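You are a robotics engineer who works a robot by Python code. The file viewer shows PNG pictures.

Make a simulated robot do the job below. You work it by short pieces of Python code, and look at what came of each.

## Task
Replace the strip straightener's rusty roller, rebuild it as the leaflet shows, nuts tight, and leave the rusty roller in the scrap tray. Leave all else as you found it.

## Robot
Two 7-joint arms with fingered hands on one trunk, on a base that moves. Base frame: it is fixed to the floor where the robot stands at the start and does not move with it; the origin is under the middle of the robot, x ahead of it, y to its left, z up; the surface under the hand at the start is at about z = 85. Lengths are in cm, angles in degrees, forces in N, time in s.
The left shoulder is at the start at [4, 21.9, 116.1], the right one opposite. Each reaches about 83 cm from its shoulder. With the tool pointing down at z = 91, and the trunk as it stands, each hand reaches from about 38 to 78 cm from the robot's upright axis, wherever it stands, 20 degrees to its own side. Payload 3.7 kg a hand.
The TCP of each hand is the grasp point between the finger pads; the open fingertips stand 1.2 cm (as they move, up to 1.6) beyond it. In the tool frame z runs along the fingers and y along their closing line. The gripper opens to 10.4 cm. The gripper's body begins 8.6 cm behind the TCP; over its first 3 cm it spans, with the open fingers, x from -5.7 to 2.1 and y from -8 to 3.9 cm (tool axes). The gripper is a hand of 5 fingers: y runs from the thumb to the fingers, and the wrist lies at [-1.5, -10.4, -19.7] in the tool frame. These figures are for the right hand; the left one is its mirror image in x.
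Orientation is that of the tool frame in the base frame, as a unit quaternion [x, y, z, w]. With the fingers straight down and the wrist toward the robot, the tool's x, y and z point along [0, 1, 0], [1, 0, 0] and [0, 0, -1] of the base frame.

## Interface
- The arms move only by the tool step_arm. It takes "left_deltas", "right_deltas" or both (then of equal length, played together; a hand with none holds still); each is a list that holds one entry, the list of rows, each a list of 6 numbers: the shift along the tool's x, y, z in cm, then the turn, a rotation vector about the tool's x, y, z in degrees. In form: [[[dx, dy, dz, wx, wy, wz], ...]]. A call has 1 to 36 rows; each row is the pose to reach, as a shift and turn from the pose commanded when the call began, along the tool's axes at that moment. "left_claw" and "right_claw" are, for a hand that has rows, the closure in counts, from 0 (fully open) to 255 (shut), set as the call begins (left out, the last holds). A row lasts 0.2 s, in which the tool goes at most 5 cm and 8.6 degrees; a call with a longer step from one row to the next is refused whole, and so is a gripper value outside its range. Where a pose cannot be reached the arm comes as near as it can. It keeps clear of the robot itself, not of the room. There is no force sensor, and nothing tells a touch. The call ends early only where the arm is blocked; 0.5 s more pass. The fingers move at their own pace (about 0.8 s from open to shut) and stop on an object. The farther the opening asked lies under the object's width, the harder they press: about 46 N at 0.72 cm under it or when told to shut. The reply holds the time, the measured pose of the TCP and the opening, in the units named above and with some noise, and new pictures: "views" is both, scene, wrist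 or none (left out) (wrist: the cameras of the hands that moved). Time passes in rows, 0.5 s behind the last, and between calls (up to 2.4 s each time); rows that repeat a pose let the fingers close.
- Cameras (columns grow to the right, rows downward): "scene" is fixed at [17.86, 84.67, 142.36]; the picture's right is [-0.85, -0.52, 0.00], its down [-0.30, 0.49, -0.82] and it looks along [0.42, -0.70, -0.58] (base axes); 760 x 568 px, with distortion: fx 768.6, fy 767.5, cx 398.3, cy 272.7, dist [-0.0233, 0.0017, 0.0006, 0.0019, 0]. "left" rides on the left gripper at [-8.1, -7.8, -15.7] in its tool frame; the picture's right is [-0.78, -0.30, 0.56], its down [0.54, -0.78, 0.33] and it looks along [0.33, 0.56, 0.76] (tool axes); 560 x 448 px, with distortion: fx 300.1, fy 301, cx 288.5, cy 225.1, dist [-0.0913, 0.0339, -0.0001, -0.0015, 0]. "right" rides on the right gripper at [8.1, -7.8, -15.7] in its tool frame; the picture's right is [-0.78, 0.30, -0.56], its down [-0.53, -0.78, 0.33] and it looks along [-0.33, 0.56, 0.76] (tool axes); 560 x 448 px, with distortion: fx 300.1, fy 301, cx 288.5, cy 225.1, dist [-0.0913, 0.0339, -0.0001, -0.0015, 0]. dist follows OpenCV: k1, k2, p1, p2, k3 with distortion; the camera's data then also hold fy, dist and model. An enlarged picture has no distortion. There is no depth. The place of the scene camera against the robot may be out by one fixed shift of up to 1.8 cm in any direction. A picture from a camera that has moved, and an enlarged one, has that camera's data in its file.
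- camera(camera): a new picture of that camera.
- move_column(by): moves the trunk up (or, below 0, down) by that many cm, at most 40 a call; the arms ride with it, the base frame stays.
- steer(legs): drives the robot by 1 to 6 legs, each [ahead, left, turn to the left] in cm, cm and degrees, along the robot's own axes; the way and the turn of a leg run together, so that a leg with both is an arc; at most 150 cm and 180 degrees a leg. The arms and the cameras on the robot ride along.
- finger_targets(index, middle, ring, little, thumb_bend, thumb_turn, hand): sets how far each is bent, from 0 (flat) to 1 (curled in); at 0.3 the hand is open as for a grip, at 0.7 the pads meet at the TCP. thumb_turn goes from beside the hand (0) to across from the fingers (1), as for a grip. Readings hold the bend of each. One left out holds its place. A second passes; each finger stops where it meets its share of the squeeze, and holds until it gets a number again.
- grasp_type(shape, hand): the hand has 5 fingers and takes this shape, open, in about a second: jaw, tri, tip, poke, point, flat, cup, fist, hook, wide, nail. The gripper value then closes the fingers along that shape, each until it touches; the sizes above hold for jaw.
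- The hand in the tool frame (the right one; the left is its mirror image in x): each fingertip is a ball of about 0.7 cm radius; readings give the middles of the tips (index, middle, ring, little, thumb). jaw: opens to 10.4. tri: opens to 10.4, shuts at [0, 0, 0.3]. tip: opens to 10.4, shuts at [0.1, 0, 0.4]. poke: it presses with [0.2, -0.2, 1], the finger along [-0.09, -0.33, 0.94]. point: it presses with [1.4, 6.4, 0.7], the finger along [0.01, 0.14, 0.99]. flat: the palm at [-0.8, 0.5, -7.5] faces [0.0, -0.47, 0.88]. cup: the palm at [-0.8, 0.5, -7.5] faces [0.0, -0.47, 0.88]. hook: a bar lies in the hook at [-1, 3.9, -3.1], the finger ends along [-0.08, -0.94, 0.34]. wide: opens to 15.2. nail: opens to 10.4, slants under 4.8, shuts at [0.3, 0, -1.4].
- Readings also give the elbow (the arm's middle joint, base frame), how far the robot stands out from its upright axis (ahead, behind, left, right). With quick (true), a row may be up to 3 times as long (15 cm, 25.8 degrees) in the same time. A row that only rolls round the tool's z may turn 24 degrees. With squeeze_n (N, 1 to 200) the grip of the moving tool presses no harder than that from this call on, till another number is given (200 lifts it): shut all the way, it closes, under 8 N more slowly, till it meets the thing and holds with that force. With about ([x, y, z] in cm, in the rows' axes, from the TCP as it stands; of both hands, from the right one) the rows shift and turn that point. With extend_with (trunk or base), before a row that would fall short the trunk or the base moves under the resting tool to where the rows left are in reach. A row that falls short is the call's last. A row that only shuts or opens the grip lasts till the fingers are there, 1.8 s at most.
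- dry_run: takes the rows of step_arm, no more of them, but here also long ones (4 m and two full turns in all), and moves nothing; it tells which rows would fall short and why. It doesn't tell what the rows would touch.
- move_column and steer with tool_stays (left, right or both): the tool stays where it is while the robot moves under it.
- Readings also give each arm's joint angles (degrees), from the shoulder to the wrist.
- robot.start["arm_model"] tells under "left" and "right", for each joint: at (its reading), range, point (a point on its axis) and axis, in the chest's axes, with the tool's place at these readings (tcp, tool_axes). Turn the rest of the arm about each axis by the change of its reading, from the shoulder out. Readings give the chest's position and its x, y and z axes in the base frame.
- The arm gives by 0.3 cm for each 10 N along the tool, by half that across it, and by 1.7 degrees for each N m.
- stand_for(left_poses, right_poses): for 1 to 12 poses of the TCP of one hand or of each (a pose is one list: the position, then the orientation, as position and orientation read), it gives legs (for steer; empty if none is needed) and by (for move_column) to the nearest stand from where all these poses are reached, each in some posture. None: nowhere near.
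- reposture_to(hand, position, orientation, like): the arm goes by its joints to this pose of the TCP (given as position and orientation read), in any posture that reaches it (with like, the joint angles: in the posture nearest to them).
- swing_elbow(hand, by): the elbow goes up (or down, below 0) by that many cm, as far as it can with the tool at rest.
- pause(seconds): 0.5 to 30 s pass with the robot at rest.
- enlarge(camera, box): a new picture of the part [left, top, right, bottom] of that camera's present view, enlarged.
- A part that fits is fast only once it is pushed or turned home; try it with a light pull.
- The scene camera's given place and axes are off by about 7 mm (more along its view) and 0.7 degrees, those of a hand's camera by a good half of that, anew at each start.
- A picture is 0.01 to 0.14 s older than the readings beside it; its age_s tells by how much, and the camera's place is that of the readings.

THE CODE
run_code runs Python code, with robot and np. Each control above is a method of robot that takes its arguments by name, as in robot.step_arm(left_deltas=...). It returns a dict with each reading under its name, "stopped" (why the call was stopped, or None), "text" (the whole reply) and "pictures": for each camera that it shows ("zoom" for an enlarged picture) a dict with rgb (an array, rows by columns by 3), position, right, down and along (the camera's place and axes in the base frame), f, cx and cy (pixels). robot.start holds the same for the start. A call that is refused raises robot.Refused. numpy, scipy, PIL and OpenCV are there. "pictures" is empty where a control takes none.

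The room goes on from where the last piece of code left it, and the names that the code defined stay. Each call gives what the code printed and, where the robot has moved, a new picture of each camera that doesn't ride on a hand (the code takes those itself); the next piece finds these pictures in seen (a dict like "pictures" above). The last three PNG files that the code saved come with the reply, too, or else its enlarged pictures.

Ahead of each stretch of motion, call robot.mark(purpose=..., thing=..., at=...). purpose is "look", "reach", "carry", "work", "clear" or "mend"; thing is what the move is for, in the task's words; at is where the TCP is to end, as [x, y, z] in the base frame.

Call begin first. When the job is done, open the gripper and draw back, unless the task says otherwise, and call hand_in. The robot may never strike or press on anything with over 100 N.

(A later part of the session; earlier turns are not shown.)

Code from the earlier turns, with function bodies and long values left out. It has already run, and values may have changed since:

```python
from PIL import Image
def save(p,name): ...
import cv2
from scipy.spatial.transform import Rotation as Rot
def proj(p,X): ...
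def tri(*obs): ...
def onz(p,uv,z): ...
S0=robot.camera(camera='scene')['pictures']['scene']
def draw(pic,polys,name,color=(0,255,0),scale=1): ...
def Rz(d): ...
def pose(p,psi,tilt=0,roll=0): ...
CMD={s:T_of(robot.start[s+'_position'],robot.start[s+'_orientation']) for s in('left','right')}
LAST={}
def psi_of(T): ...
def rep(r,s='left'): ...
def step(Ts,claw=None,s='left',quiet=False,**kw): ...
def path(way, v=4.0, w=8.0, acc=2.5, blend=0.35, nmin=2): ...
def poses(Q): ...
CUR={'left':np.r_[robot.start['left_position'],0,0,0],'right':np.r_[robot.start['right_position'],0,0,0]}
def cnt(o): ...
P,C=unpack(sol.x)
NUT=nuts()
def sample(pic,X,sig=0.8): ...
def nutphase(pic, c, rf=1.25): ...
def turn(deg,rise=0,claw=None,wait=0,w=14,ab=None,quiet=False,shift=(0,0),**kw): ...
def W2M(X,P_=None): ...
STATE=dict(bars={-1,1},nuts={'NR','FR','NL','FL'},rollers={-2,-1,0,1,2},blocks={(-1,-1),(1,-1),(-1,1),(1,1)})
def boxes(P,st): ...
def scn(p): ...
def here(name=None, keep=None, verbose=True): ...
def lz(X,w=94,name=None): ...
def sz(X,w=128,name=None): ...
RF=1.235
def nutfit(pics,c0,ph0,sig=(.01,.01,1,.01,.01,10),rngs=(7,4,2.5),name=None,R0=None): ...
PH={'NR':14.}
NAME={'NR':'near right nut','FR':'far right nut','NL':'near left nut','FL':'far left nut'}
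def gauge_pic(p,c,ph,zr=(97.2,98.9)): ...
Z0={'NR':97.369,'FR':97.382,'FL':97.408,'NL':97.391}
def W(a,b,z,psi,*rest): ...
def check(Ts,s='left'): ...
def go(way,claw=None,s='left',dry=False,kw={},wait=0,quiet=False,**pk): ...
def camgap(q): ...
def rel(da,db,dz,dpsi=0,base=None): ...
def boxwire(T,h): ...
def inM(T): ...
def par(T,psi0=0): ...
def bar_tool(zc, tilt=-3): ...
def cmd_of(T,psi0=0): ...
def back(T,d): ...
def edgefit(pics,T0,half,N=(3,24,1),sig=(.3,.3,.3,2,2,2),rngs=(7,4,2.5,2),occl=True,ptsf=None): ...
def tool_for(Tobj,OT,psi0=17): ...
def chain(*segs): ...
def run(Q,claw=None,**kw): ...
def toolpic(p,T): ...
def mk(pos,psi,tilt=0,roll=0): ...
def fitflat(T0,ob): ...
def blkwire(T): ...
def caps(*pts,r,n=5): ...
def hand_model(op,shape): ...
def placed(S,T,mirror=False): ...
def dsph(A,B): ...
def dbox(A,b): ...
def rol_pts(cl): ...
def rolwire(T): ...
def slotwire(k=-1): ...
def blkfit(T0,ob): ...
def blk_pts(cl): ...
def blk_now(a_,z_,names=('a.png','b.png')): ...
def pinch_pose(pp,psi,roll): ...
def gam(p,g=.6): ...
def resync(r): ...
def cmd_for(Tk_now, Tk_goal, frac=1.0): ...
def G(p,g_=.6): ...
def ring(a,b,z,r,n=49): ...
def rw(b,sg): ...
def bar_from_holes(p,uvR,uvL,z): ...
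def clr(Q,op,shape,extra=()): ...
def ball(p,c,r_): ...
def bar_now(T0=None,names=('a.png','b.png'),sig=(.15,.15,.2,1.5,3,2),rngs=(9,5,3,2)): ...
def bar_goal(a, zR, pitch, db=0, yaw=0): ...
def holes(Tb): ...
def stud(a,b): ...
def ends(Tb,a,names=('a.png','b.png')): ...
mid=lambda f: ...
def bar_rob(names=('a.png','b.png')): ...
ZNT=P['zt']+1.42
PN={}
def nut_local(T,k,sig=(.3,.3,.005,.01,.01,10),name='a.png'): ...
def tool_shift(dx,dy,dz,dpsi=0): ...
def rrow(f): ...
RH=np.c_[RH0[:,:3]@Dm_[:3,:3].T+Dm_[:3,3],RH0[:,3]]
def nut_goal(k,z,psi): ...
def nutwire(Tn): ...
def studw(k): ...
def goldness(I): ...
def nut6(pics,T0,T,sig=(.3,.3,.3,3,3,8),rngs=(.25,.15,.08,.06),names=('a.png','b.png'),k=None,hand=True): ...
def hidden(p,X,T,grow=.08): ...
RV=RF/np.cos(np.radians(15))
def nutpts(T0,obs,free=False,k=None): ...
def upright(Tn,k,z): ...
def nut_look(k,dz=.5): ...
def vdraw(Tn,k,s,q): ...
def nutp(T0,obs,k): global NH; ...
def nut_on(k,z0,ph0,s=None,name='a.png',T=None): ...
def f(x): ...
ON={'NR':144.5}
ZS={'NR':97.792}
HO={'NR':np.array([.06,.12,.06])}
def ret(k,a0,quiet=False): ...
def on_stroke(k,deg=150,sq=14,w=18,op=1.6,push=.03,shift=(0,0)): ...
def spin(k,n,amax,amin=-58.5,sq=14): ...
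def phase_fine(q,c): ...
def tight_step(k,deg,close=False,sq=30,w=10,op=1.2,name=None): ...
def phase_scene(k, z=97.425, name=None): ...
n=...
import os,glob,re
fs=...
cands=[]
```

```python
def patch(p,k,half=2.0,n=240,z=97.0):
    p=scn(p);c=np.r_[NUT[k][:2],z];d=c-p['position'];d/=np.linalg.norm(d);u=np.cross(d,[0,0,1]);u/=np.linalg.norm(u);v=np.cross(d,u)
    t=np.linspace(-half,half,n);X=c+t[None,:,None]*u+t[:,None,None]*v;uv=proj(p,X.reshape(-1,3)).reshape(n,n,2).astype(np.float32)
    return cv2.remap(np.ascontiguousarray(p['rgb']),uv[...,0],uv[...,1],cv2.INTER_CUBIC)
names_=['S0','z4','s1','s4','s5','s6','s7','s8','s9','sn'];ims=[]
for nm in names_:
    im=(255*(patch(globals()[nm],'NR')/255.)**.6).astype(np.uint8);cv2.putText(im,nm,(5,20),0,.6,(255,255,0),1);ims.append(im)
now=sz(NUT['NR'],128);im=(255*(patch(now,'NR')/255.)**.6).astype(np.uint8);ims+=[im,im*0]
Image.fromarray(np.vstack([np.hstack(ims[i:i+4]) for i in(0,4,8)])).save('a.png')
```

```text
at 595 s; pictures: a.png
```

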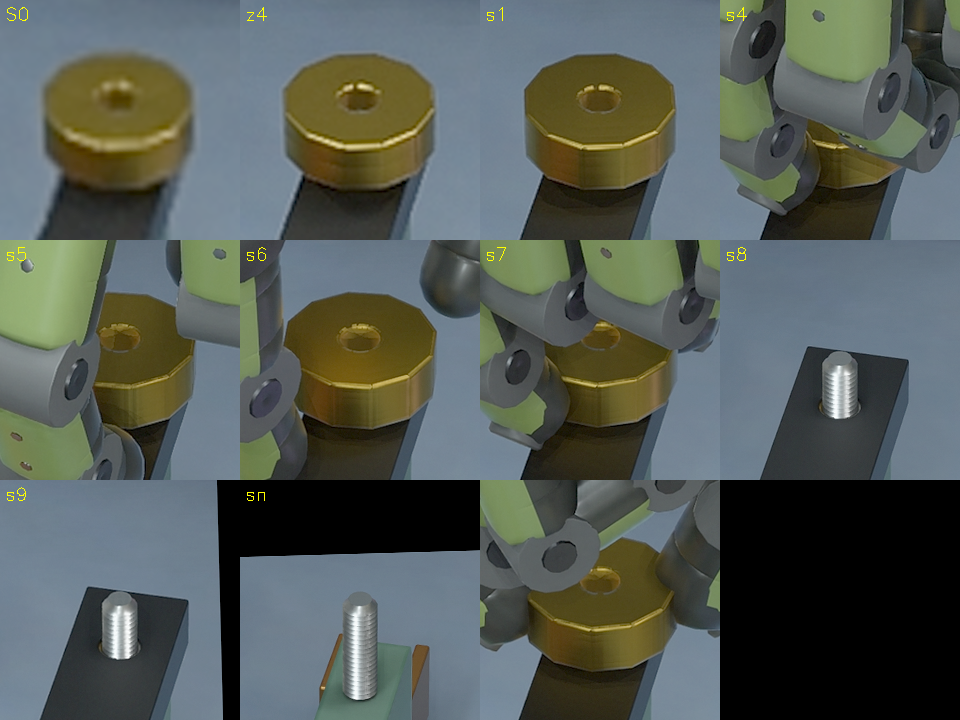

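```python
def heights(p,k,ph,span=40):
    p=scn(p);c=np.r_[NUT[k][:2],0];v=p['position']-c;hd=np.degrees(np.arctan2(v[1],v[0]))
    an=ph+30*np.arange(12);an=np.radians(an[np.abs((an-hd+180)%360-180)<span]);t=np.linspace(-.25,.25,15)
    nrm=np.stack([np.cos(an),np.sin(an),0*an],1);tg=np.stack([-np.sin(an),np.cos(an),0*an],1);zs=np.arange(96.2,97.8,.004)
    X=c+nrm[None,:,None,:]*RF+tg[None,:,None,:]*t[None,None,:,None]+np.c_[0*zs,0*zs,zs][:,None,None,:]
    I=sample(p,X.reshape(-1,3)).reshape(len(zs),-1,3).mean(1);Y=I.sum(1)
    m=zs>97.2;b=Y[m]-np.median(Y[m]);w=np.maximum(b-.5*b.max(),0);top=(w*zs[m]).sum()/w.sum()
    gr=np.gradient(Y);m=(zs>96.3)&(zs<96.8);w=np.maximum(gr[m]-.5*gr[m].max(),0);bot=(w*zs[m]).sum()/w.sum()
    return round(top,3),round(bot,3)
for nm in('z4','s1','s6','s7'): print(nm,heights(globals()[nm],'NR',2.6))
print('now',heights(now,'NR',8.5),heights(sz(NUT['NR'],64),'NR',8.5))
for nm,ks in(('z4',NUT),('s1',['FR']),('z7',['FL']),('z8',['NL'])):
    for k_ in ks: print(nm,k_,heights(globals()[nm],k_,2.6))
```

```text
z4 (np.float64(97.436), np.float64(96.513))
s1 (np.float64(97.427), np.float64(96.508))
s6 (np.float64(97.438), np.float64(96.525))
s7 (np.float64(97.468), np.float64(96.573))
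now (np.float64(97.377), np.float64(96.484)) (np.float64(97.368), np.float64(96.477))
z4 NR (np.float64(97.436), np.float64(96.513))
z4 FR (np.float64(97.442), np.float64(96.522))
z4 NL (np.float64(97.47), np.float64(96.513))
z4 FL (np.float64(97.47), np.float64(96.531))
s1 FR (np.float64(97.431), np.float64(96.52))
z7 FL (np.float64(97.447), np.float64(96.518))
z8 NL (np.float64(97.453), np.float64(96.504))
at 595 s; pictures: 1033_zoom.png
```

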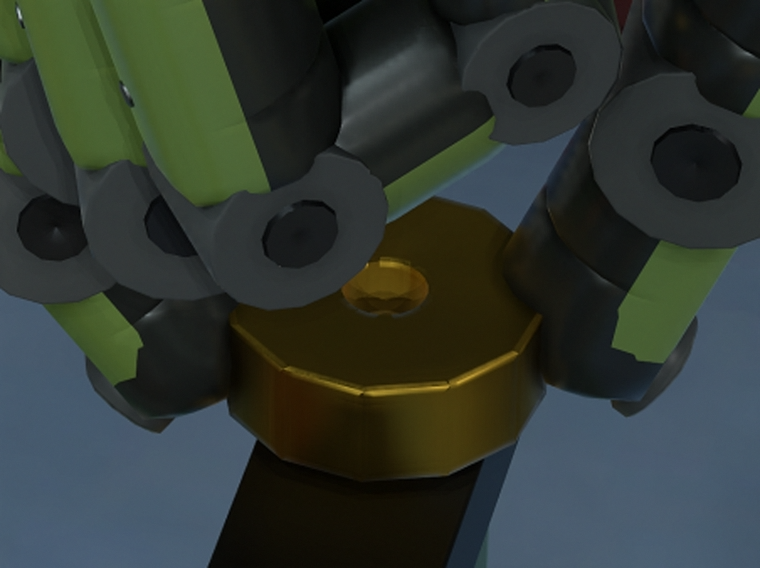

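```python
STATE['nuts'].add('NR');BX=boxes(P,STATE);print([k_ for k_ in BX if k_[0]=='nut' or 'N' in str(k_)])
k='FR';a_,b_=W2M(PN[k])[0][:2];ps=PH[k]+.45
c=CUR['left'].copy()
way=[rel(0,0,3,dpsi=-1),W(10,-16.5,100.5,ps+2),W(a_,b_,92,ps),W(a_,b_+.05,86.8,ps)]
Q=path([c]+way,v=3.5,acc=3,blend=.45)
print([(round(float(d[0]),1)) for d in clr(Q,3.9,'tip')],[round(float(dsph(placed(hand_model(3.9,'tip'),pose(qq[:3],*qq[3:])),RH)),1) for qq in Q])
assert go(way,dry=True,v=3.5,acc=3,blend=.45)
robot.mark(purpose='clear',thing=NAME['NR'],at=[float(v) for v in way[0][:3]])
r=step([CMD['left']],cnt(3.9))
robot.mark(purpose='reach',thing=NAME[k],at=[float(v) for v in PN[k]])
r=go(way,v=3.5,acc=3,blend=.45)
T=here();Tn,L=nut_local(T,k);print(r['left_fingertips'],r['right_joint angles'],W2M(np.array(r['right_elbow'])))
s=sz(PN[k],80);save(G(s,.7),'b.png')
g_=sz(NUT['NR'],128);print('NR now',heights(g_,'NR',8.5),gauge_pic(g_,NUT['NR'],8.5,(97.1,97.9)),phase_scene('NR'))
```

```text
[('nut', 'NR')]
[0.4, 1.1, 1.6, 2.5, 4.3, 5.9, 6.9, 7.6, 7.5, 7.1, 5.4, 4.5, 4.3] [7.1, 7.3, 7.5, 8.2, 9.4, 11.2, 13.1, 14.0, 13.2, 12.6, 12.2, 12.1, 12.0]
13 every row is in reach
t=596.1 stop=None pos=[46.45 34.52 97.39] psi=27.0 dpos=[0.11 0.14 0.05] drot=[ 0.06  0.1  -0.53] open=4.11 q=[114.9, 71.1, -114.4, 121.2, 59.8, -77.6, 80.8]
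t=599.1 stop=None pos=[66.04 29.4  86.7 ] psi=13.6 dpos=[ 0.   -0.25 -0.15] drot=[-0.24  0.62 -0.37] open=4.11 q=[93.6, 38.5, -112.7, 69.6, 67.5, -48.1, 59.5]
here [66.04 29.4  86.7 ] psi 13.6 vs reading [0. 0. 0. 0. 0. 0.] vs cmd [ 0.   -0.25 -0.15] n 0 med 0.00
nut [[ 12.22 -18.2   86.47]] phase 13.2 q 0.97 in tool [ 0.11 -0.08  0.23]
[[0.08, 2.79, 0.46], [0.92, -0.43, -4.78], [2.5, -0.67, -5.59], [3.73, -0.89, -6.22], [-0.11, -2.75, 0.16]] [46.6, -13.1, -35.4, 101.0, -5.9, -111.6, 34.7] [[-37.46 -47.72  95.18]]
NR now (np.float64(97.417), np.float64(96.498)) (97.39194860735307, 2.848780656799888) 8.535570266237503
at 599 s; pictures: scene, a.png, b.png
```

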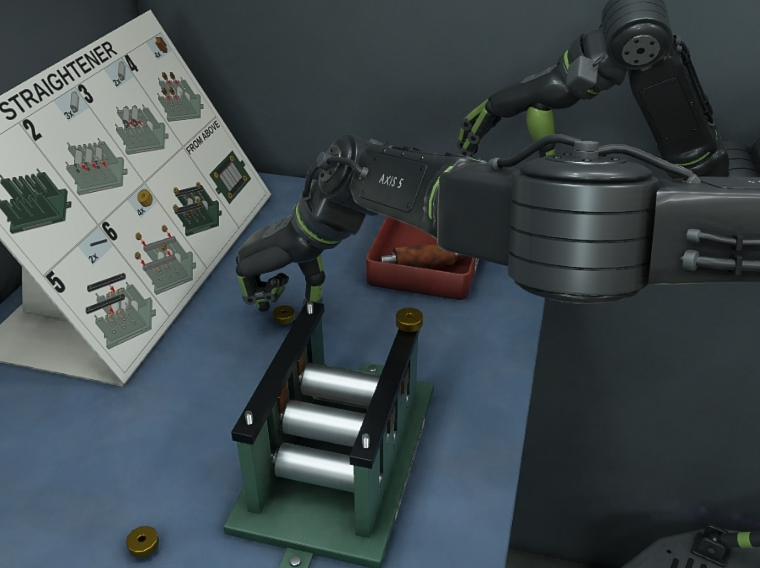

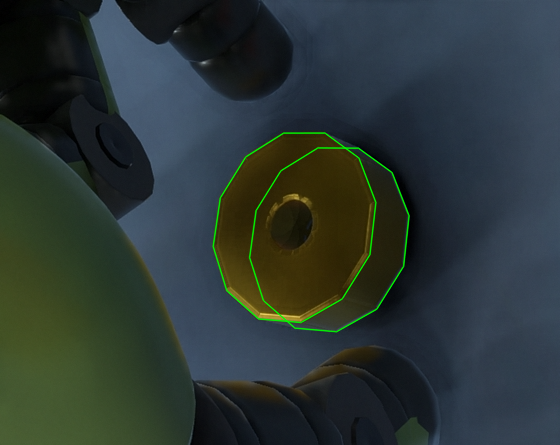

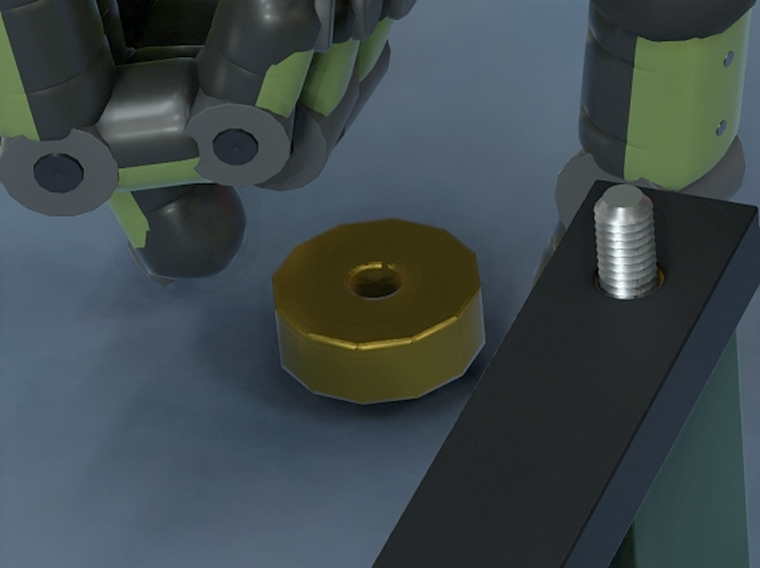

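```python
r=go([tool_shift(.12,-.04,.27)],claw=cnt(3.3),v=.3)
r=step([CMD['left']],cnt(1.7),squeeze_n=10)
T=here();Tn,L=nut_local(T,k);print(r['left_fingertips'])
s=sz(PN[k],80);save(G(s,.7),'b.png')
NT=L.copy();c=CUR['left'].copy()
def nut_goal(k,z,psi,off):
    R=pose([0,0,0],psi)[:3,:3];return [*(np.r_[NUT[k][:2],z]-R@NT[:3,3]-np.array(off)),psi,0,0]
gN=nut_goal(k,98.7,40,(.08,.03,.03))
way=[rel(0,0,2),rel(-.5,1.,14.3,dpsi=12),[gN[0],gN[1],101.2,38],gN]
Q=path([c]+way,v=3,acc=3,blend=.45);print([(round(float(d[0]),1)) for d in clr(Q,2.3,'tip')])
for a0,a1 in((-58,98),(-58,104),(-58,110),(-52,104)):
    Ts=poses(Q[::2])+[pose(gN[:3]-np.array([0,0,1.2]),a) for a in np.r_[np.linspace(40,a1,5),np.linspace(a1,a0,11)[1:],np.linspace(a0,a1,11)[1:]]]
    print(a0,a1,check(Ts)[1][:200])
```

```text
t=600.4 stop=None pos=[65.92 29.58 86.74] psi=13.6 dpos=[-0.05 -0.17  0.16] drot=[-0.15  0.55 -0.37] open=3.12 q=[93.4, 38.6, -113.3, 69.7, 67.2, -47.4, 60.0]
t=601.3 stop=None pos=[65.94 29.59 86.78] psi=13.6 dpos=[-0.03 -0.16  0.2 ] drot=[-0.15  0.55 -0.37] open=1.95 q=[93.4, 38.6, -113.3, 69.6, 67.2, -47.4, 60.0]
here [65.94 29.59 86.78] psi 13.6 vs reading [0. 0. 0. 0. 0. 0.] vs cmd [-0.03 -0.16  0.2 ] n 0 med 0.00
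nut [[ 12.51 -18.11  86.47]] phase 10.5 q 0.67 in tool [0.01 0.26 0.31]
[[-0.04, 1.43, 0.34], [0.82, -0.36, -4.67], [2.53, -0.7, -5.57], [3.61, -0.86, -6.23], [-0.04, -1.7, 0.3]]
[4.2, 4.9, 6.4, 7.2, 8.3, 8.1, 6.7, 5.1, 3.8, 2.9, 1.6, 1.2]
-58 98 every row is in reach
-58 104 every row is in reach
-58 110 every row is in reach
-52 104 every row is in reach
at 601 s; pictures: scene, a.png, b.png
```

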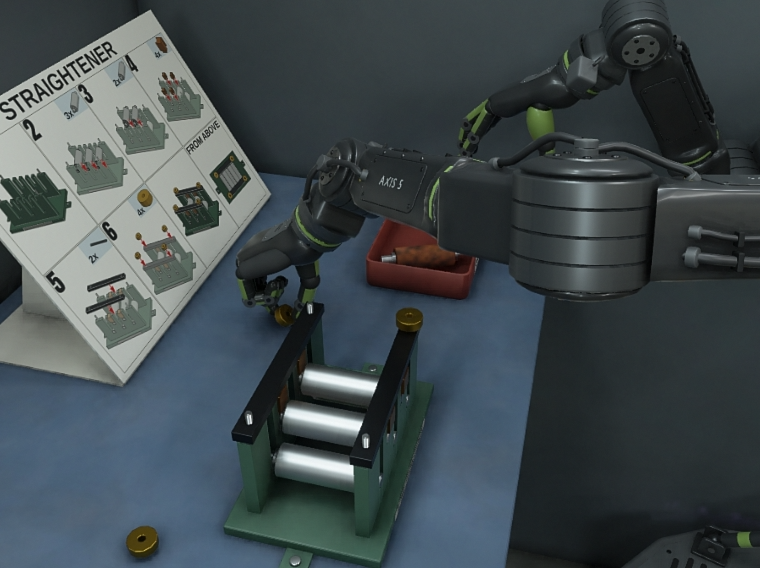

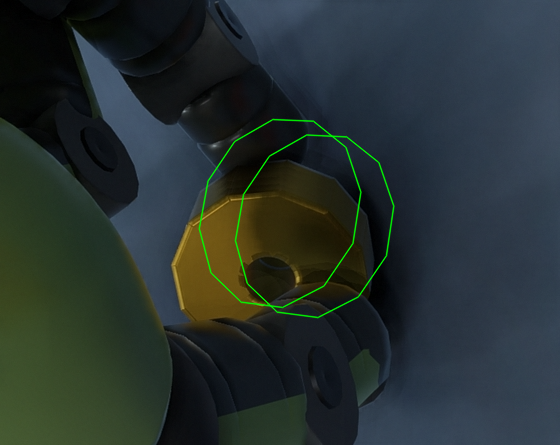

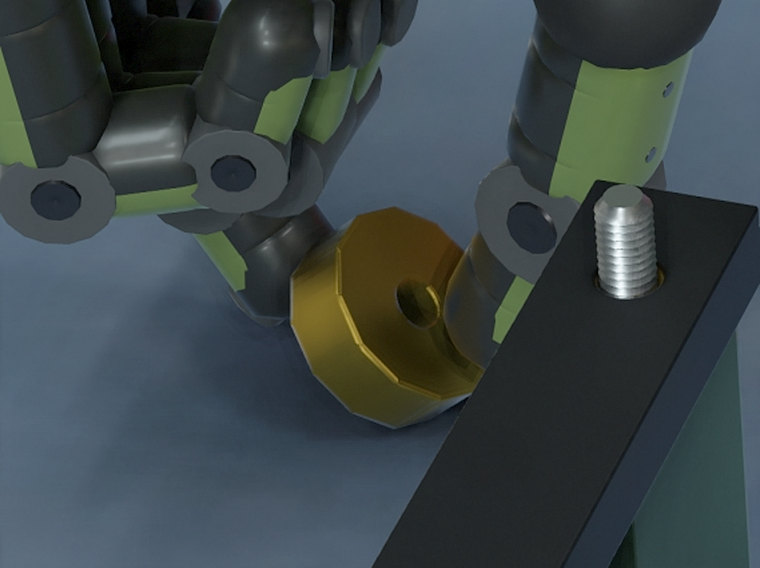

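```python
q=lz(PN[k],110)
yv=T[:3,1];xv=T[:3,0];T1=np.eye(4);T1[:3,:3]=Rot.from_rotvec(np.cross([0,0,1],-yv)*np.radians(40)).as_matrix()@Rz(13);T1[:3,3]=PN[k]-yv*.45+[0,0,.1]
obs=[(s,'t',[(355,215),(394,208),(433,223),(336,247),(338,293),(359,343),(396,381),(443,398)]),(s,'b',[(291,280),(292,325),(314,373),(351,413),(394,428)]),(s,'h',[(419,302)]),
(q,'t',[(174,264),(189,222),(228,199),(281,196),(327,214),(354,250),(181,305)]),(q,'b',[(287,160),(334,178),(362,211),(372,255)]),(q,'h',[(268,280)])]
Xh,e=tri((s,(419,302)),(q,(268,280)));T1[:3,3]=Xh;print(W2M(Xh),e)
for i in range(2): T1=nutp(T1,obs,k)
print('tilt',np.degrees(np.arccos(T1[2,2])),'in tool',(np.linalg.inv(T)@T1)[:3,3],(np.linalg.inv(T)@T1)[:3,2])
th_=np.linspace(0,2*np.pi,37);print('lowest rim',((np.c_[RV*np.cos(th_),RV*np.sin(th_),-.92+0*th_])@T1[:3,:3].T+T1[:3,3])[:,2].min(),'boss centre',(T1@[0,0,-1.42,1])[2])
draw(G(s,.6),nutwire(T1),'a.png');draw(G(q,.6),nutwire(T1),'b.png');0
```

```text
[[ 11.65 -17.67  86.62]] [0.024614403307685044, 0.024614403307711488]
top [ 11.66 -17.68  86.62] mouth off [  7.8  -10.22] z 85.65 lean [-41.8    1.56] phase 17.1 dims [0.0, 0.0] rms 2.0
top [ 11.66 -17.68  86.62] mouth off [  7.8  -10.22] z 85.65 lean [-41.8    1.55] phase 17.1 dims [0.0, 0.0] rms 2.0
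tilt 46.89554968215755 in tool [ 0.38 -0.61  0.17] [-0.02 -0.74 -0.68]
lowest rim 85.05562306078107 boss centre 85.64728748342466
at 601 s; pictures: a.png, b.png
```

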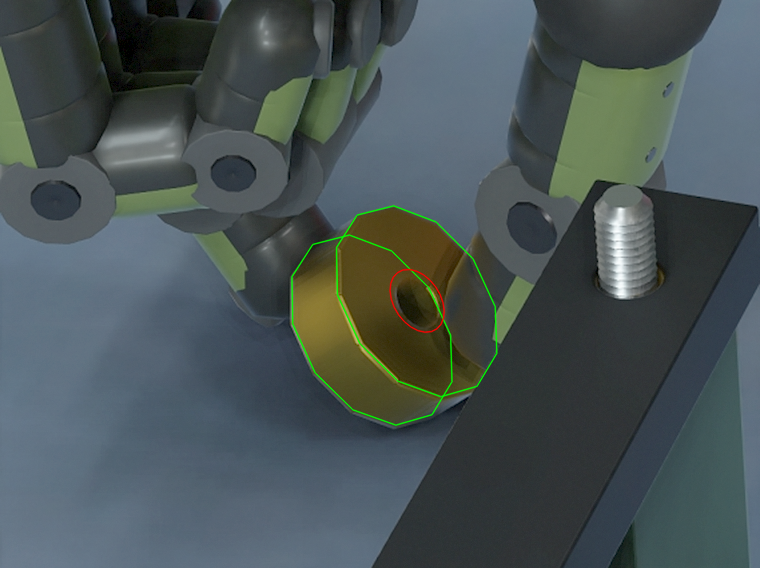

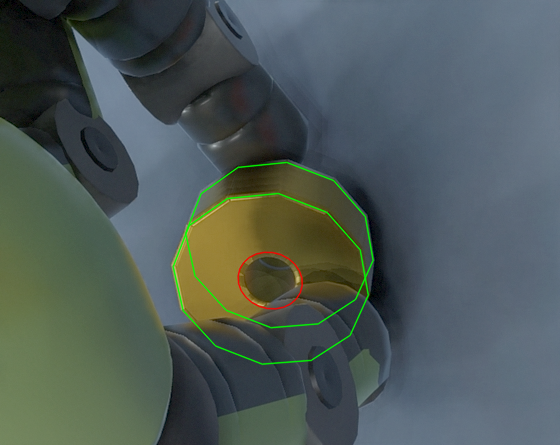

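```python
gm=tool_shift(.3,.65,-.45)
robot.mark(purpose='mend',thing=NAME[k],at=[float(v) for v in gm[:3]])
r=go([gm],claw=cnt(4.2),wait=1,v=.4)
T=here();s=sz(PN[k],80);q=lz(PN[k],120);print(r['left_fingertips'],W2M(T[:3,3]))
draw(G(s,.6),[(w_,(255,255,0)) for w_ in nutwire(T1)[:1]],'a.png');save(G(q,.6),'b.png')
```

```text
t=603.5 stop=None pos=[66.5  30.1  86.99] psi=13.6 dpos=[-0.03 -0.1  -0.04] drot=[-0.15  0.55 -0.37] open=4.12 q=[93.2, 38.1, -112.7, 67.3, 68.8, -47.2, 57.4]
here [66.5  30.1  86.99] psi 13.6 vs reading [0. 0. 0. 0. 0. 0.] vs cmd [-0.03 -0.1  -0.04] n 0 med 0.00
[[-0.05, 2.74, 0.45], [0.85, -0.37, -4.83], [2.53, -0.7, -5.57], [3.55, -0.82, -6.15], [-0.01, -2.85, 0.34]] [[ 12.94 -17.79  86.99]]
at 604 s; pictures: scene, a.png, b.png
```

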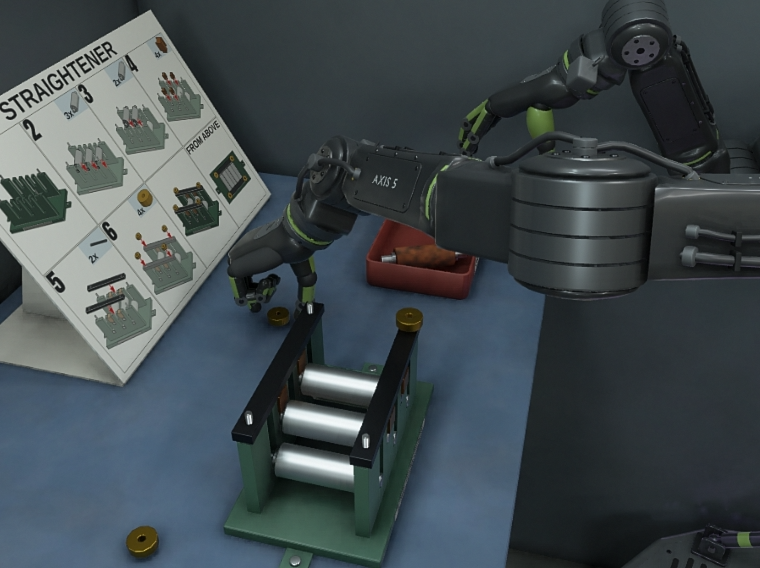

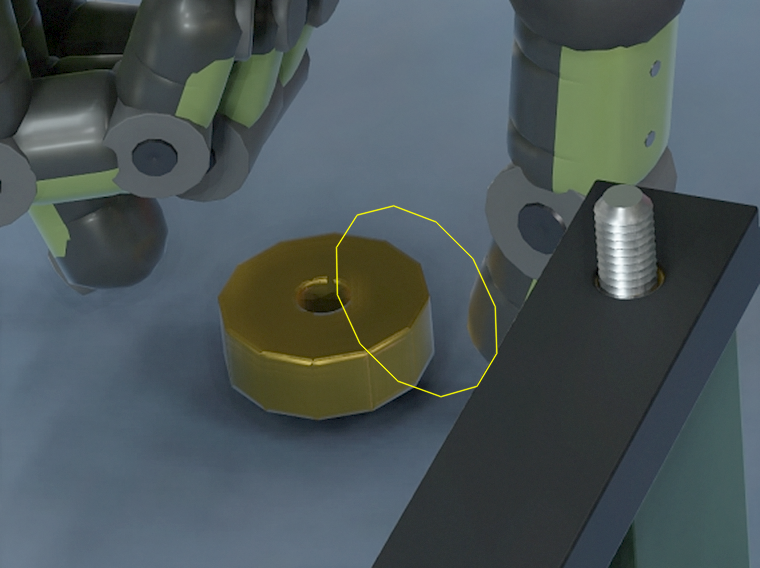

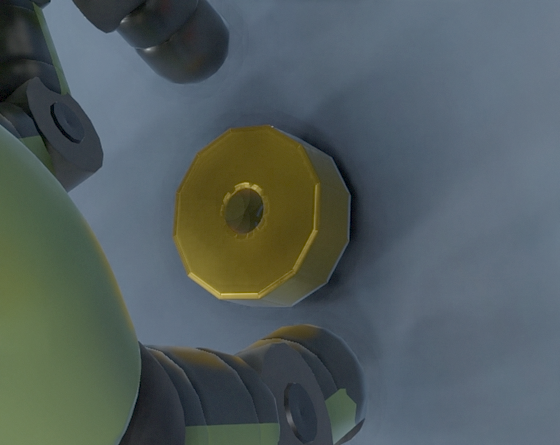

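```python
PN[k]=onz(s,(323,296),ZNT);ph=nutphase(s,PN[k])[0];Tn,ql=nutfit([s],PN[k],ph,sig=(.2,.2,.005,.01,.01,10),rngs=(5,3,2));PN[k]=Tn[:3,3];PH[k]=np.degrees(np.arctan2(Tn[1,0],Tn[0,0]))%30;print(W2M(PN[k]),PH[k],ql)
Tn,L=nut_local(T,k)
robot.mark(purpose='reach',thing=NAME[k],at=[float(v) for v in PN[k]])
dps=(PH[k]-psi_of(T)+15)%30-15
r=go([tool_shift(L[0,3],L[1,3]+.08,L[2,3]+.15,dps)],claw=cnt(3.4),v=.3,w=3)
T=here();Tn,L=nut_local(T,k);print(r['left_fingertips'])
s=sz(PN[k],80);save(G(s,.7),'b.png')
```

```text
[[ 12.85 -17.63  86.47]] 17.799078587280984 0.5454545454545454
nut [[ 12.75 -17.68  86.47]] phase 17.5 q 0.47 in tool [ 0.1  -0.2   0.52]
t=604.8 stop=None pos=[66.3  30.24 86.27] psi=17.5 dpos=[-0.09 -0.02 -0.09] drot=[-0.3   0.36 -0.67] open=3.05 q=[92.6, 37.6, -113.0, 67.7, 66.0, -48.8, 63.5]
here [66.3  30.24 86.27] psi 17.5 vs reading [0. 0. 0. 0. 0. 0.] vs cmd [-0.09 -0.02 -0.09] n 0 med 0.00
nut [[ 12.76 -17.58  86.47]] phase 17.5 q 0.48 in tool [ 0.01 -0.04 -0.2 ]
[[-0.02, 2.37, 0.35], [0.79, -0.4, -4.71], [2.53, -0.7, -5.57], [3.73, -0.79, -6.14], [-0.08, -2.38, 0.27]]
at 605 s; pictures: scene, a.png, b.png
```

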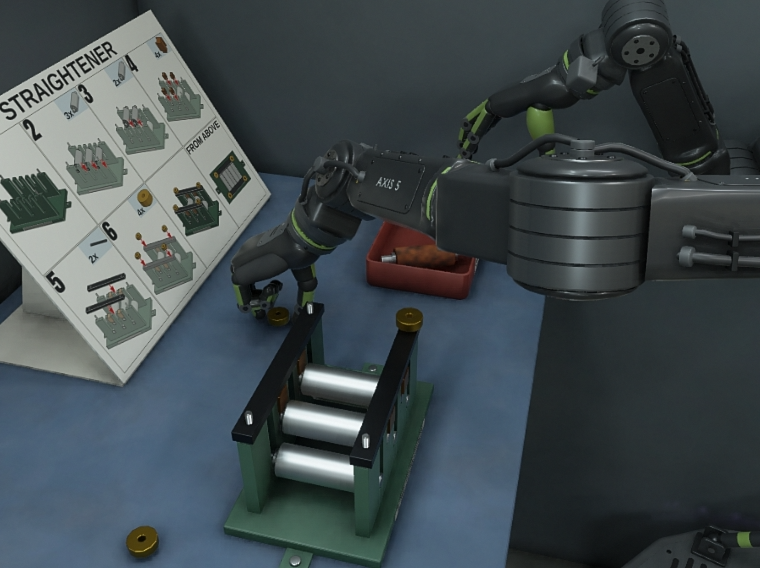

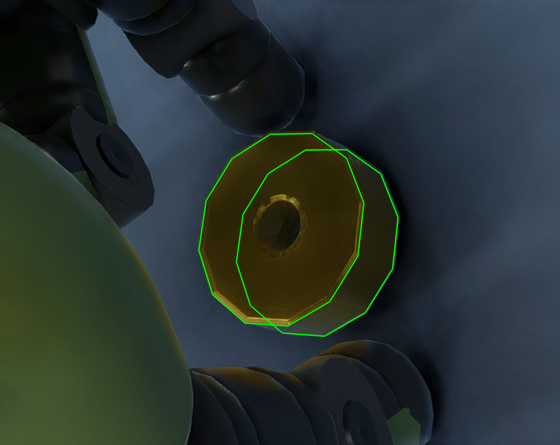

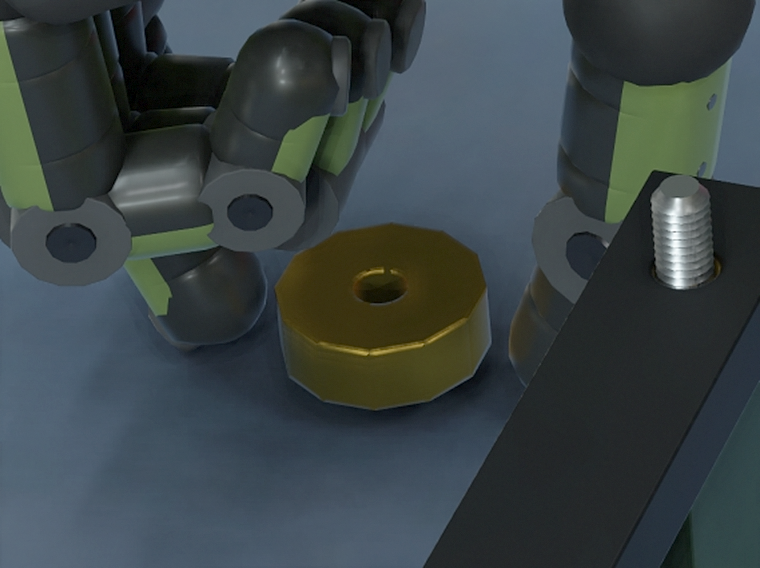

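```python
r=step([CMD['left']],cnt(1.7),squeeze_n=10)
T=here();Tn,L=nut_local(T,k);print(r['left_fingertips'])
s=sz(PN[k],80);save(G(s,.7),'b.png')
```

```text
t=606.1 stop=None pos=[66.28 30.27 86.23] psi=17.5 dpos=[-0.11  0.01 -0.13] drot=[-0.3   0.36 -0.67] open=2.24 q=[92.5, 37.6, -113.1, 67.8, 66.0, -48.7, 63.5]
here [66.28 30.27 86.23] psi 17.5 vs reading [0. 0. 0. 0. 0. 0.] vs cmd [-0.11  0.01 -0.13] n 0 med 0.00
nut [[ 12.82 -17.62  86.47]] phase 17.0 q 0.58 in tool [-0.07  0.04 -0.24]
[[-0.11, 1.9, 0.46], [0.72, -0.34, -5.32], [2.48, -0.72, -6.11], [3.59, -0.79, -6.65], [-0.05, -1.72, 0.33]]
at 606 s; pictures: scene, a.png, b.png
```

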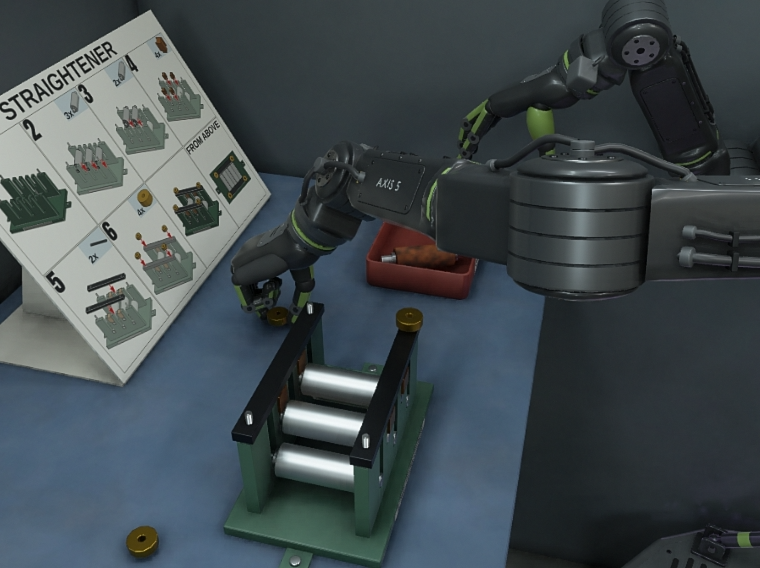

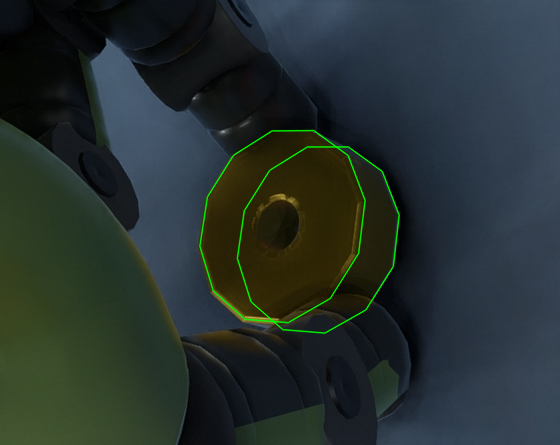

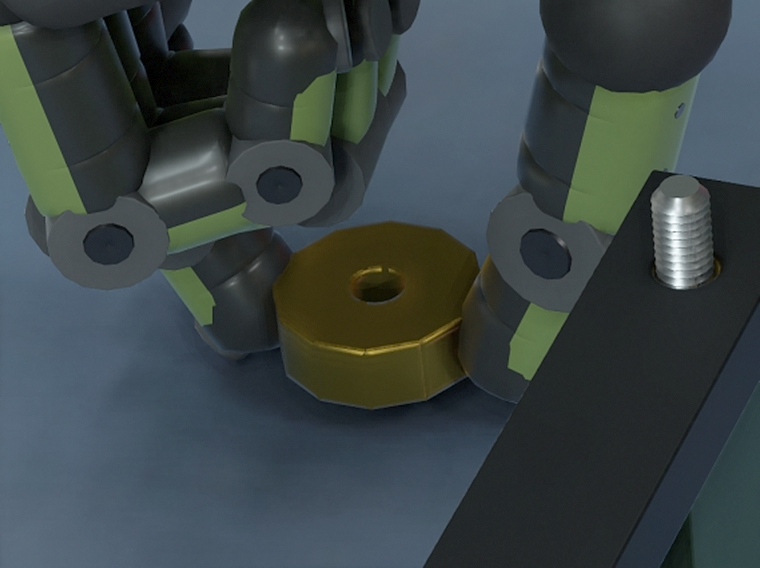

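```python
NT=L.copy();NT[:3,3]=[-.04,.06,-.2];c=CUR['left'].copy()
gN=nut_goal(k,98.75,35,(.08,.03,.03))
way=[rel(0,0,2),rel(-.5,1.,14.3,dpsi=10),[gN[0],gN[1],101.,33],gN]
robot.mark(purpose='carry',thing=NAME[k],at=[*map(float,NUT[k][:2]),98.0])
r=go(way,v=3,acc=3,blend=.45)
T,T0,s,q=nut_look(k);vdraw(T0,k,s,q);print(r['left_fingertips'])
```

```text
t=608.9 stop=None pos=[55.64 37.42 98.64] psi=34.5 dpos=[ 0.07 -0.01  0.12] drot=[ 0.11  0.46 -0.54] open=2.24 q=[112.6, 58.3, -114.4, 97.1, 64.9, -73.5, 77.3]
here [55.63 37.4  98.67] psi 34.4 vs reading [-0.01 -0.02  0.03 -0.02  0.1  -0.08] vs cmd [ 0.06 -0.03  0.15] n 118 med 0.26
by hand [-0.03 -0.06 98.87] lean [ 0.13 -0.56]
[[-0.11, 1.9, 0.46], [0.82, -0.24, -5.92], [2.48, -0.47, -6.48], [3.78, -0.45, -7.04], [-0.05, -1.72, 0.33]]
at 609 s; pictures: scene, a.png, b.png
```

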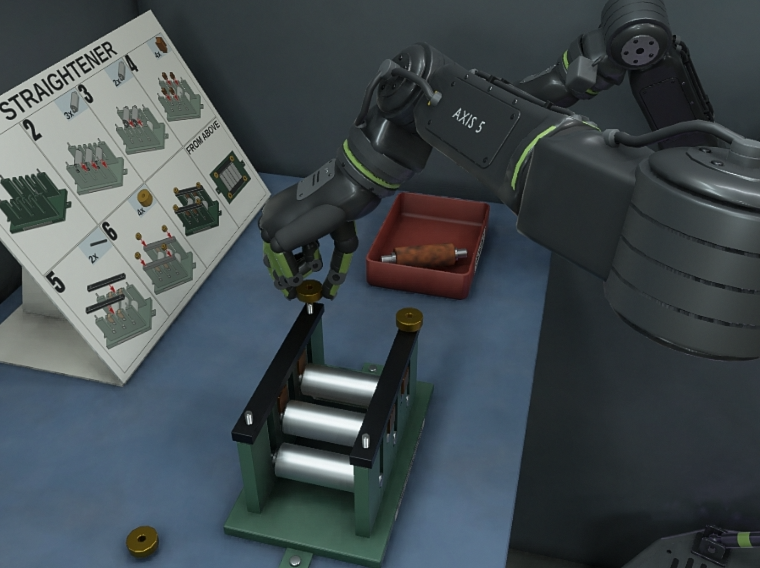

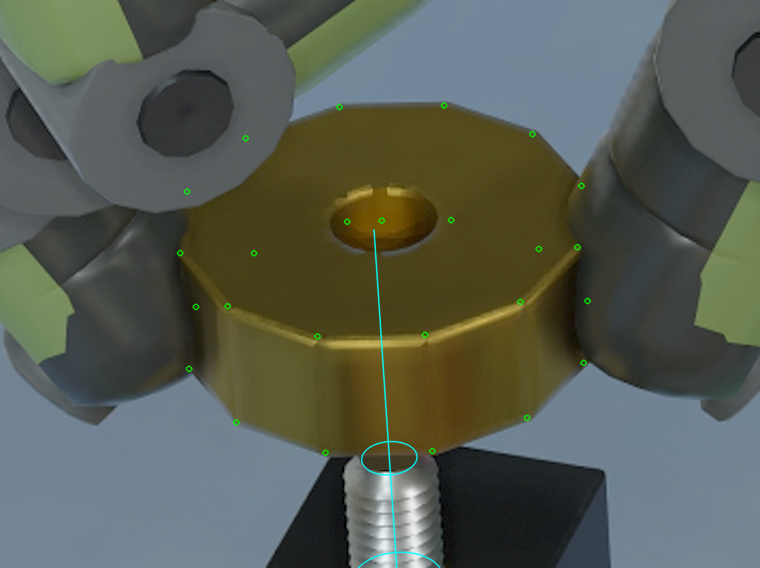

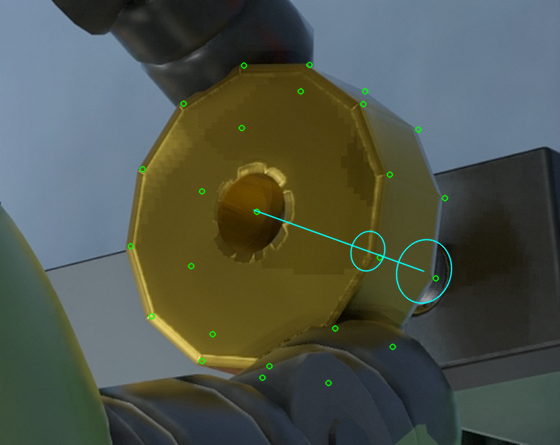

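```python
obs=[(s,'t',[(182,255),(227,310),(317,343),(424,342),(521,307),(578,248),(580,182),(533,131),(446,103),(340,105)]),(s,'b',[(191,372),(236,425),(325,456),(431,455),(527,421),(583,364)]),(s,'h',[(383,219)]),
(q,'t',[(141,171),(129,249),(150,317),(200,361),(182,106),(243,67),(305,66),(359,104),(382,176),(372,259)]),(q,'b',[(415,131),(442,201),(435,279)]),(q,'h',[(252,212)])]
Tn=nutp(T0,obs,k);print((np.linalg.inv(T)@Tn)[:3,3])
s2=sz(NUT[k]-[0,0,.6],50);draw(G(s2,.6),studw(k),'a.png');0
```

```text
top [ 4.85 -7.53 98.87] mouth off [-0.05 -0.06] z 97.45 lean [-0.06  1.37] phase 3.5 dims [0.0, 0.0] rms 1.8
[-0.01  0.05 -0.21]
at 609 s; pictures: a.png
```

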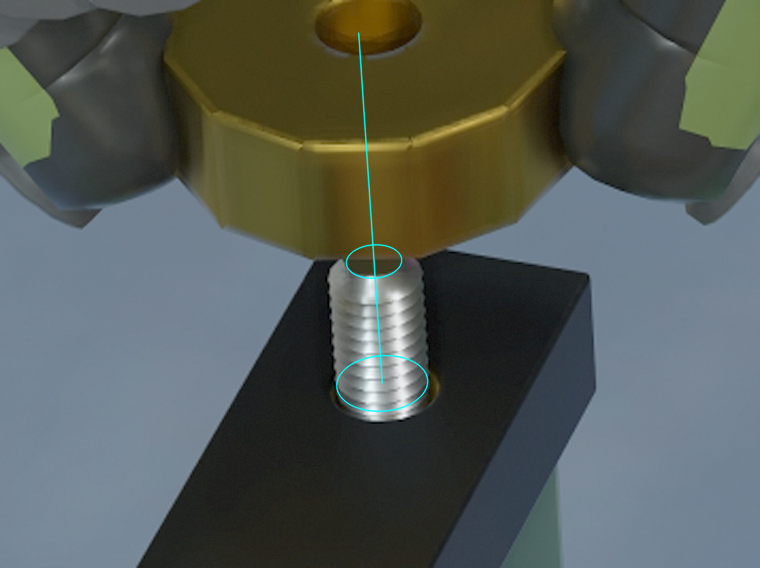

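```python
NT=np.linalg.inv(T)@Tn
r=go([rel(.045,.055,-.25),rel(.045,.055,-.68)],v=.2,blend=.2)
T,T0,s,q=nut_look(k);vdraw(T0,k,s,q);print(r['left_fingertips'])
```

```text
t=610.5 stop=None pos=[55.54 37.5  97.84] psi=34.3 dpos=[-0.06  0.    0.  ] drot=[ 0.01  0.51 -0.69] open=2.23 q=[111.7, 58.4, -114.4, 96.8, 64.3, -72.7, 77.6]
here [55.65 37.56 97.89] psi 34.3 vs reading [ 0.11  0.06  0.05  0.05  0.02 -0.  ] vs cmd [0.05 0.06 0.05] n 114 med 0.29
by hand [ 0.02  0.12 98.09] lean [-0.07  1.41]
[[-0.11, 1.9, 0.46], [0.82, -0.24, -5.92], [2.45, -0.47, -6.47], [3.78, -0.45, -7.04], [-0.13, -1.72, 0.24]]
at 610 s; pictures: scene, a.png, b.png
```

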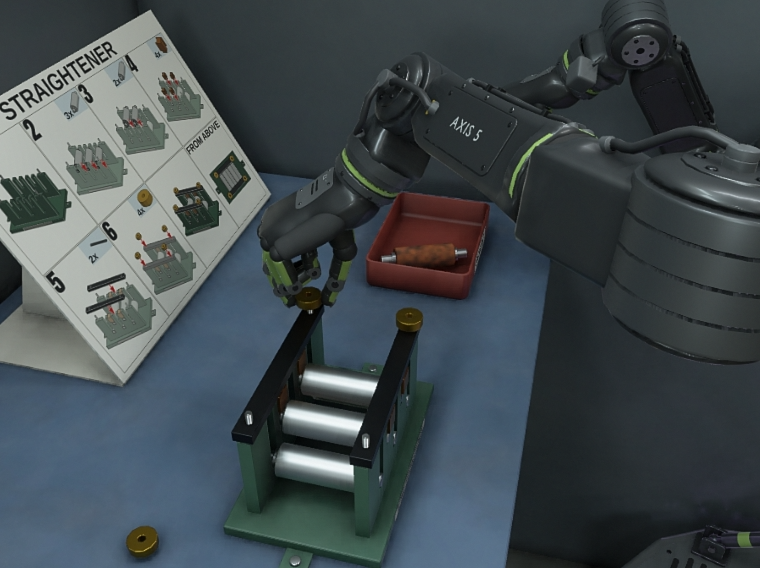

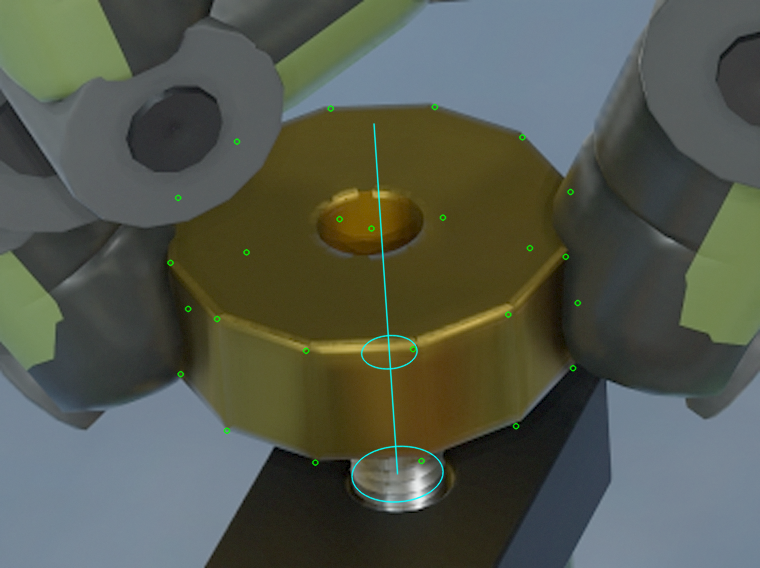

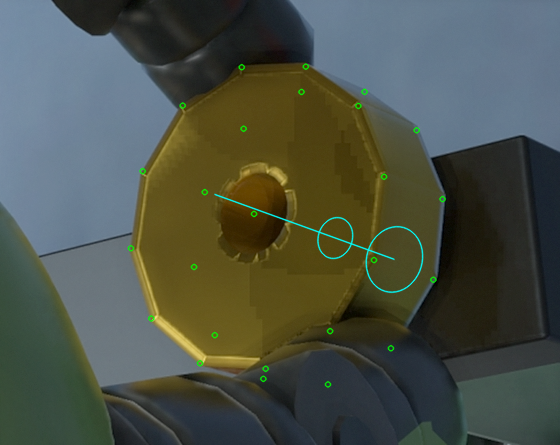

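```python
r=go([rel(-.02,-.09,-.28)],v=.15)
T=here();print('stud in tool',(np.linalg.inv(T)@np.r_[NUT[k][:2],97.83,1])[:3],r['left_fingertips'][0],r['left_fingertips'][4])
ph0=phase_scene(k,97.83);g_=sz(NUT[k],128);z0,ql=gauge_pic(g_,NUT[k],ph0,(97.5,98.3));print('phase',ph0,'gauge',z0,ql,'Z0',Z0[k],heights(g_,k,ph0))
s=sz(NUT[k],64);save(G(s,.6),'a.png')
```

```text
t=611.5 stop=None pos=[55.71 37.54 97.61] psi=34.6 dpos=[0.11 0.13 0.05] drot=[ 0.01  0.51 -0.44] open=2.16 q=[111.3, 58.2, -114.5, 96.7, 64.1, -72.5, 77.9]
here [55.69 37.51 97.66] psi 34.5 vs reading [-0.02 -0.03  0.05  0.01  0.07 -0.08] vs cmd [0.08 0.11 0.1 ] n 111 med 0.25
stud in tool [-0.06 -0.   -0.17] [-0.16, 1.71, 0.4] [-0.06, -1.8, 0.27]
phase 4.675869593021951 gauge 97.80711238687246 2.368873295069672 Z0 97.382 (np.float64(97.786), np.float64(96.687))
at 612 s; pictures: scene, a.png
```

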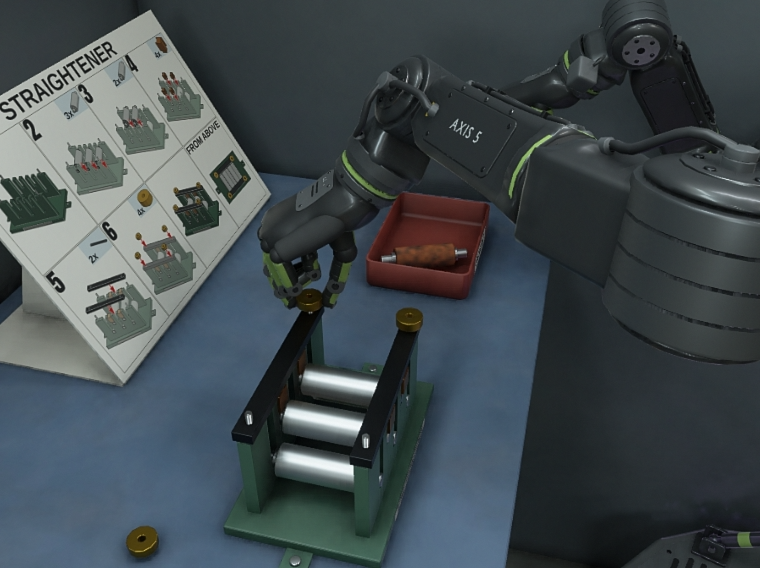

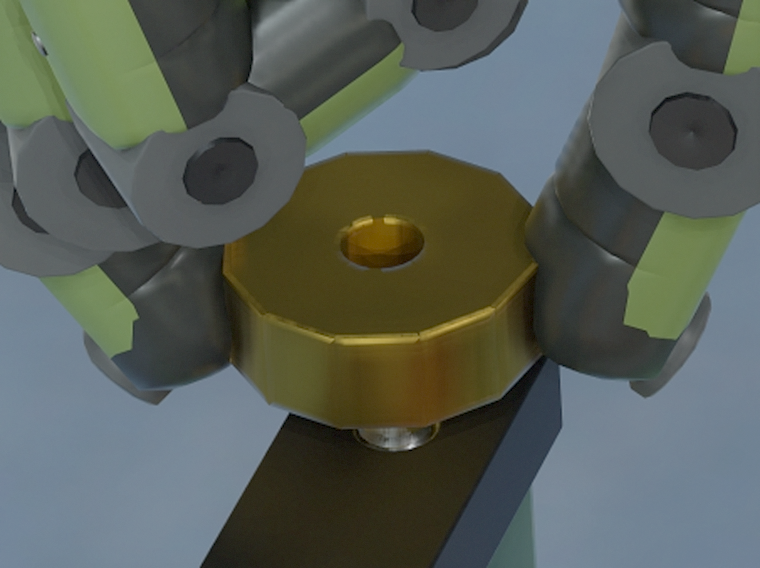

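```python
ON[k]=0;ZS[k]=z0;PH[k]=ph0;HO[k]=np.array([.08,.11,.07])
robot.mark(purpose='work',thing=NAME[k],at=[*map(float,NUT[k][:2]),97.6])
r=turn(-85,-.07,w=12);ON[k]=84;print(r['left_fingertips'][0],r['left_fingertips'][4],'camgap',camgap(r['left_joint angles']))
assert not r['stopped'] and 1.9<r['left_opening']<2.5
z,ph,l=ret(k,101);save(LAST['g'],'a.png')
```

```text
t=613.8 stop=None pos=[55.72 37.57 97.58] psi=-50.1 dpos=[0.12 0.16 0.09] drot=[-0.44  0.21 -0.12] open=2.08 q=[98.6, 61.6, -99.2, 70.7, 121.2, -62.9, -48.0]
[-0.16, 1.71, 0.4] [-0.06, -1.8, 0.27] camgap 9.804289459731889
t=617.0 FR on 84 z 97.781 (exp -0.003, over tight +0.399) q 2.2 phase 13.0 hand 10.6 nut in tool [ 0.05  0.07 -0.01] J [104.9, 37.2, -112.4, 70.5, 77.3, -105.7, 128.6]
at 617 s; pictures: scene, a.png
```

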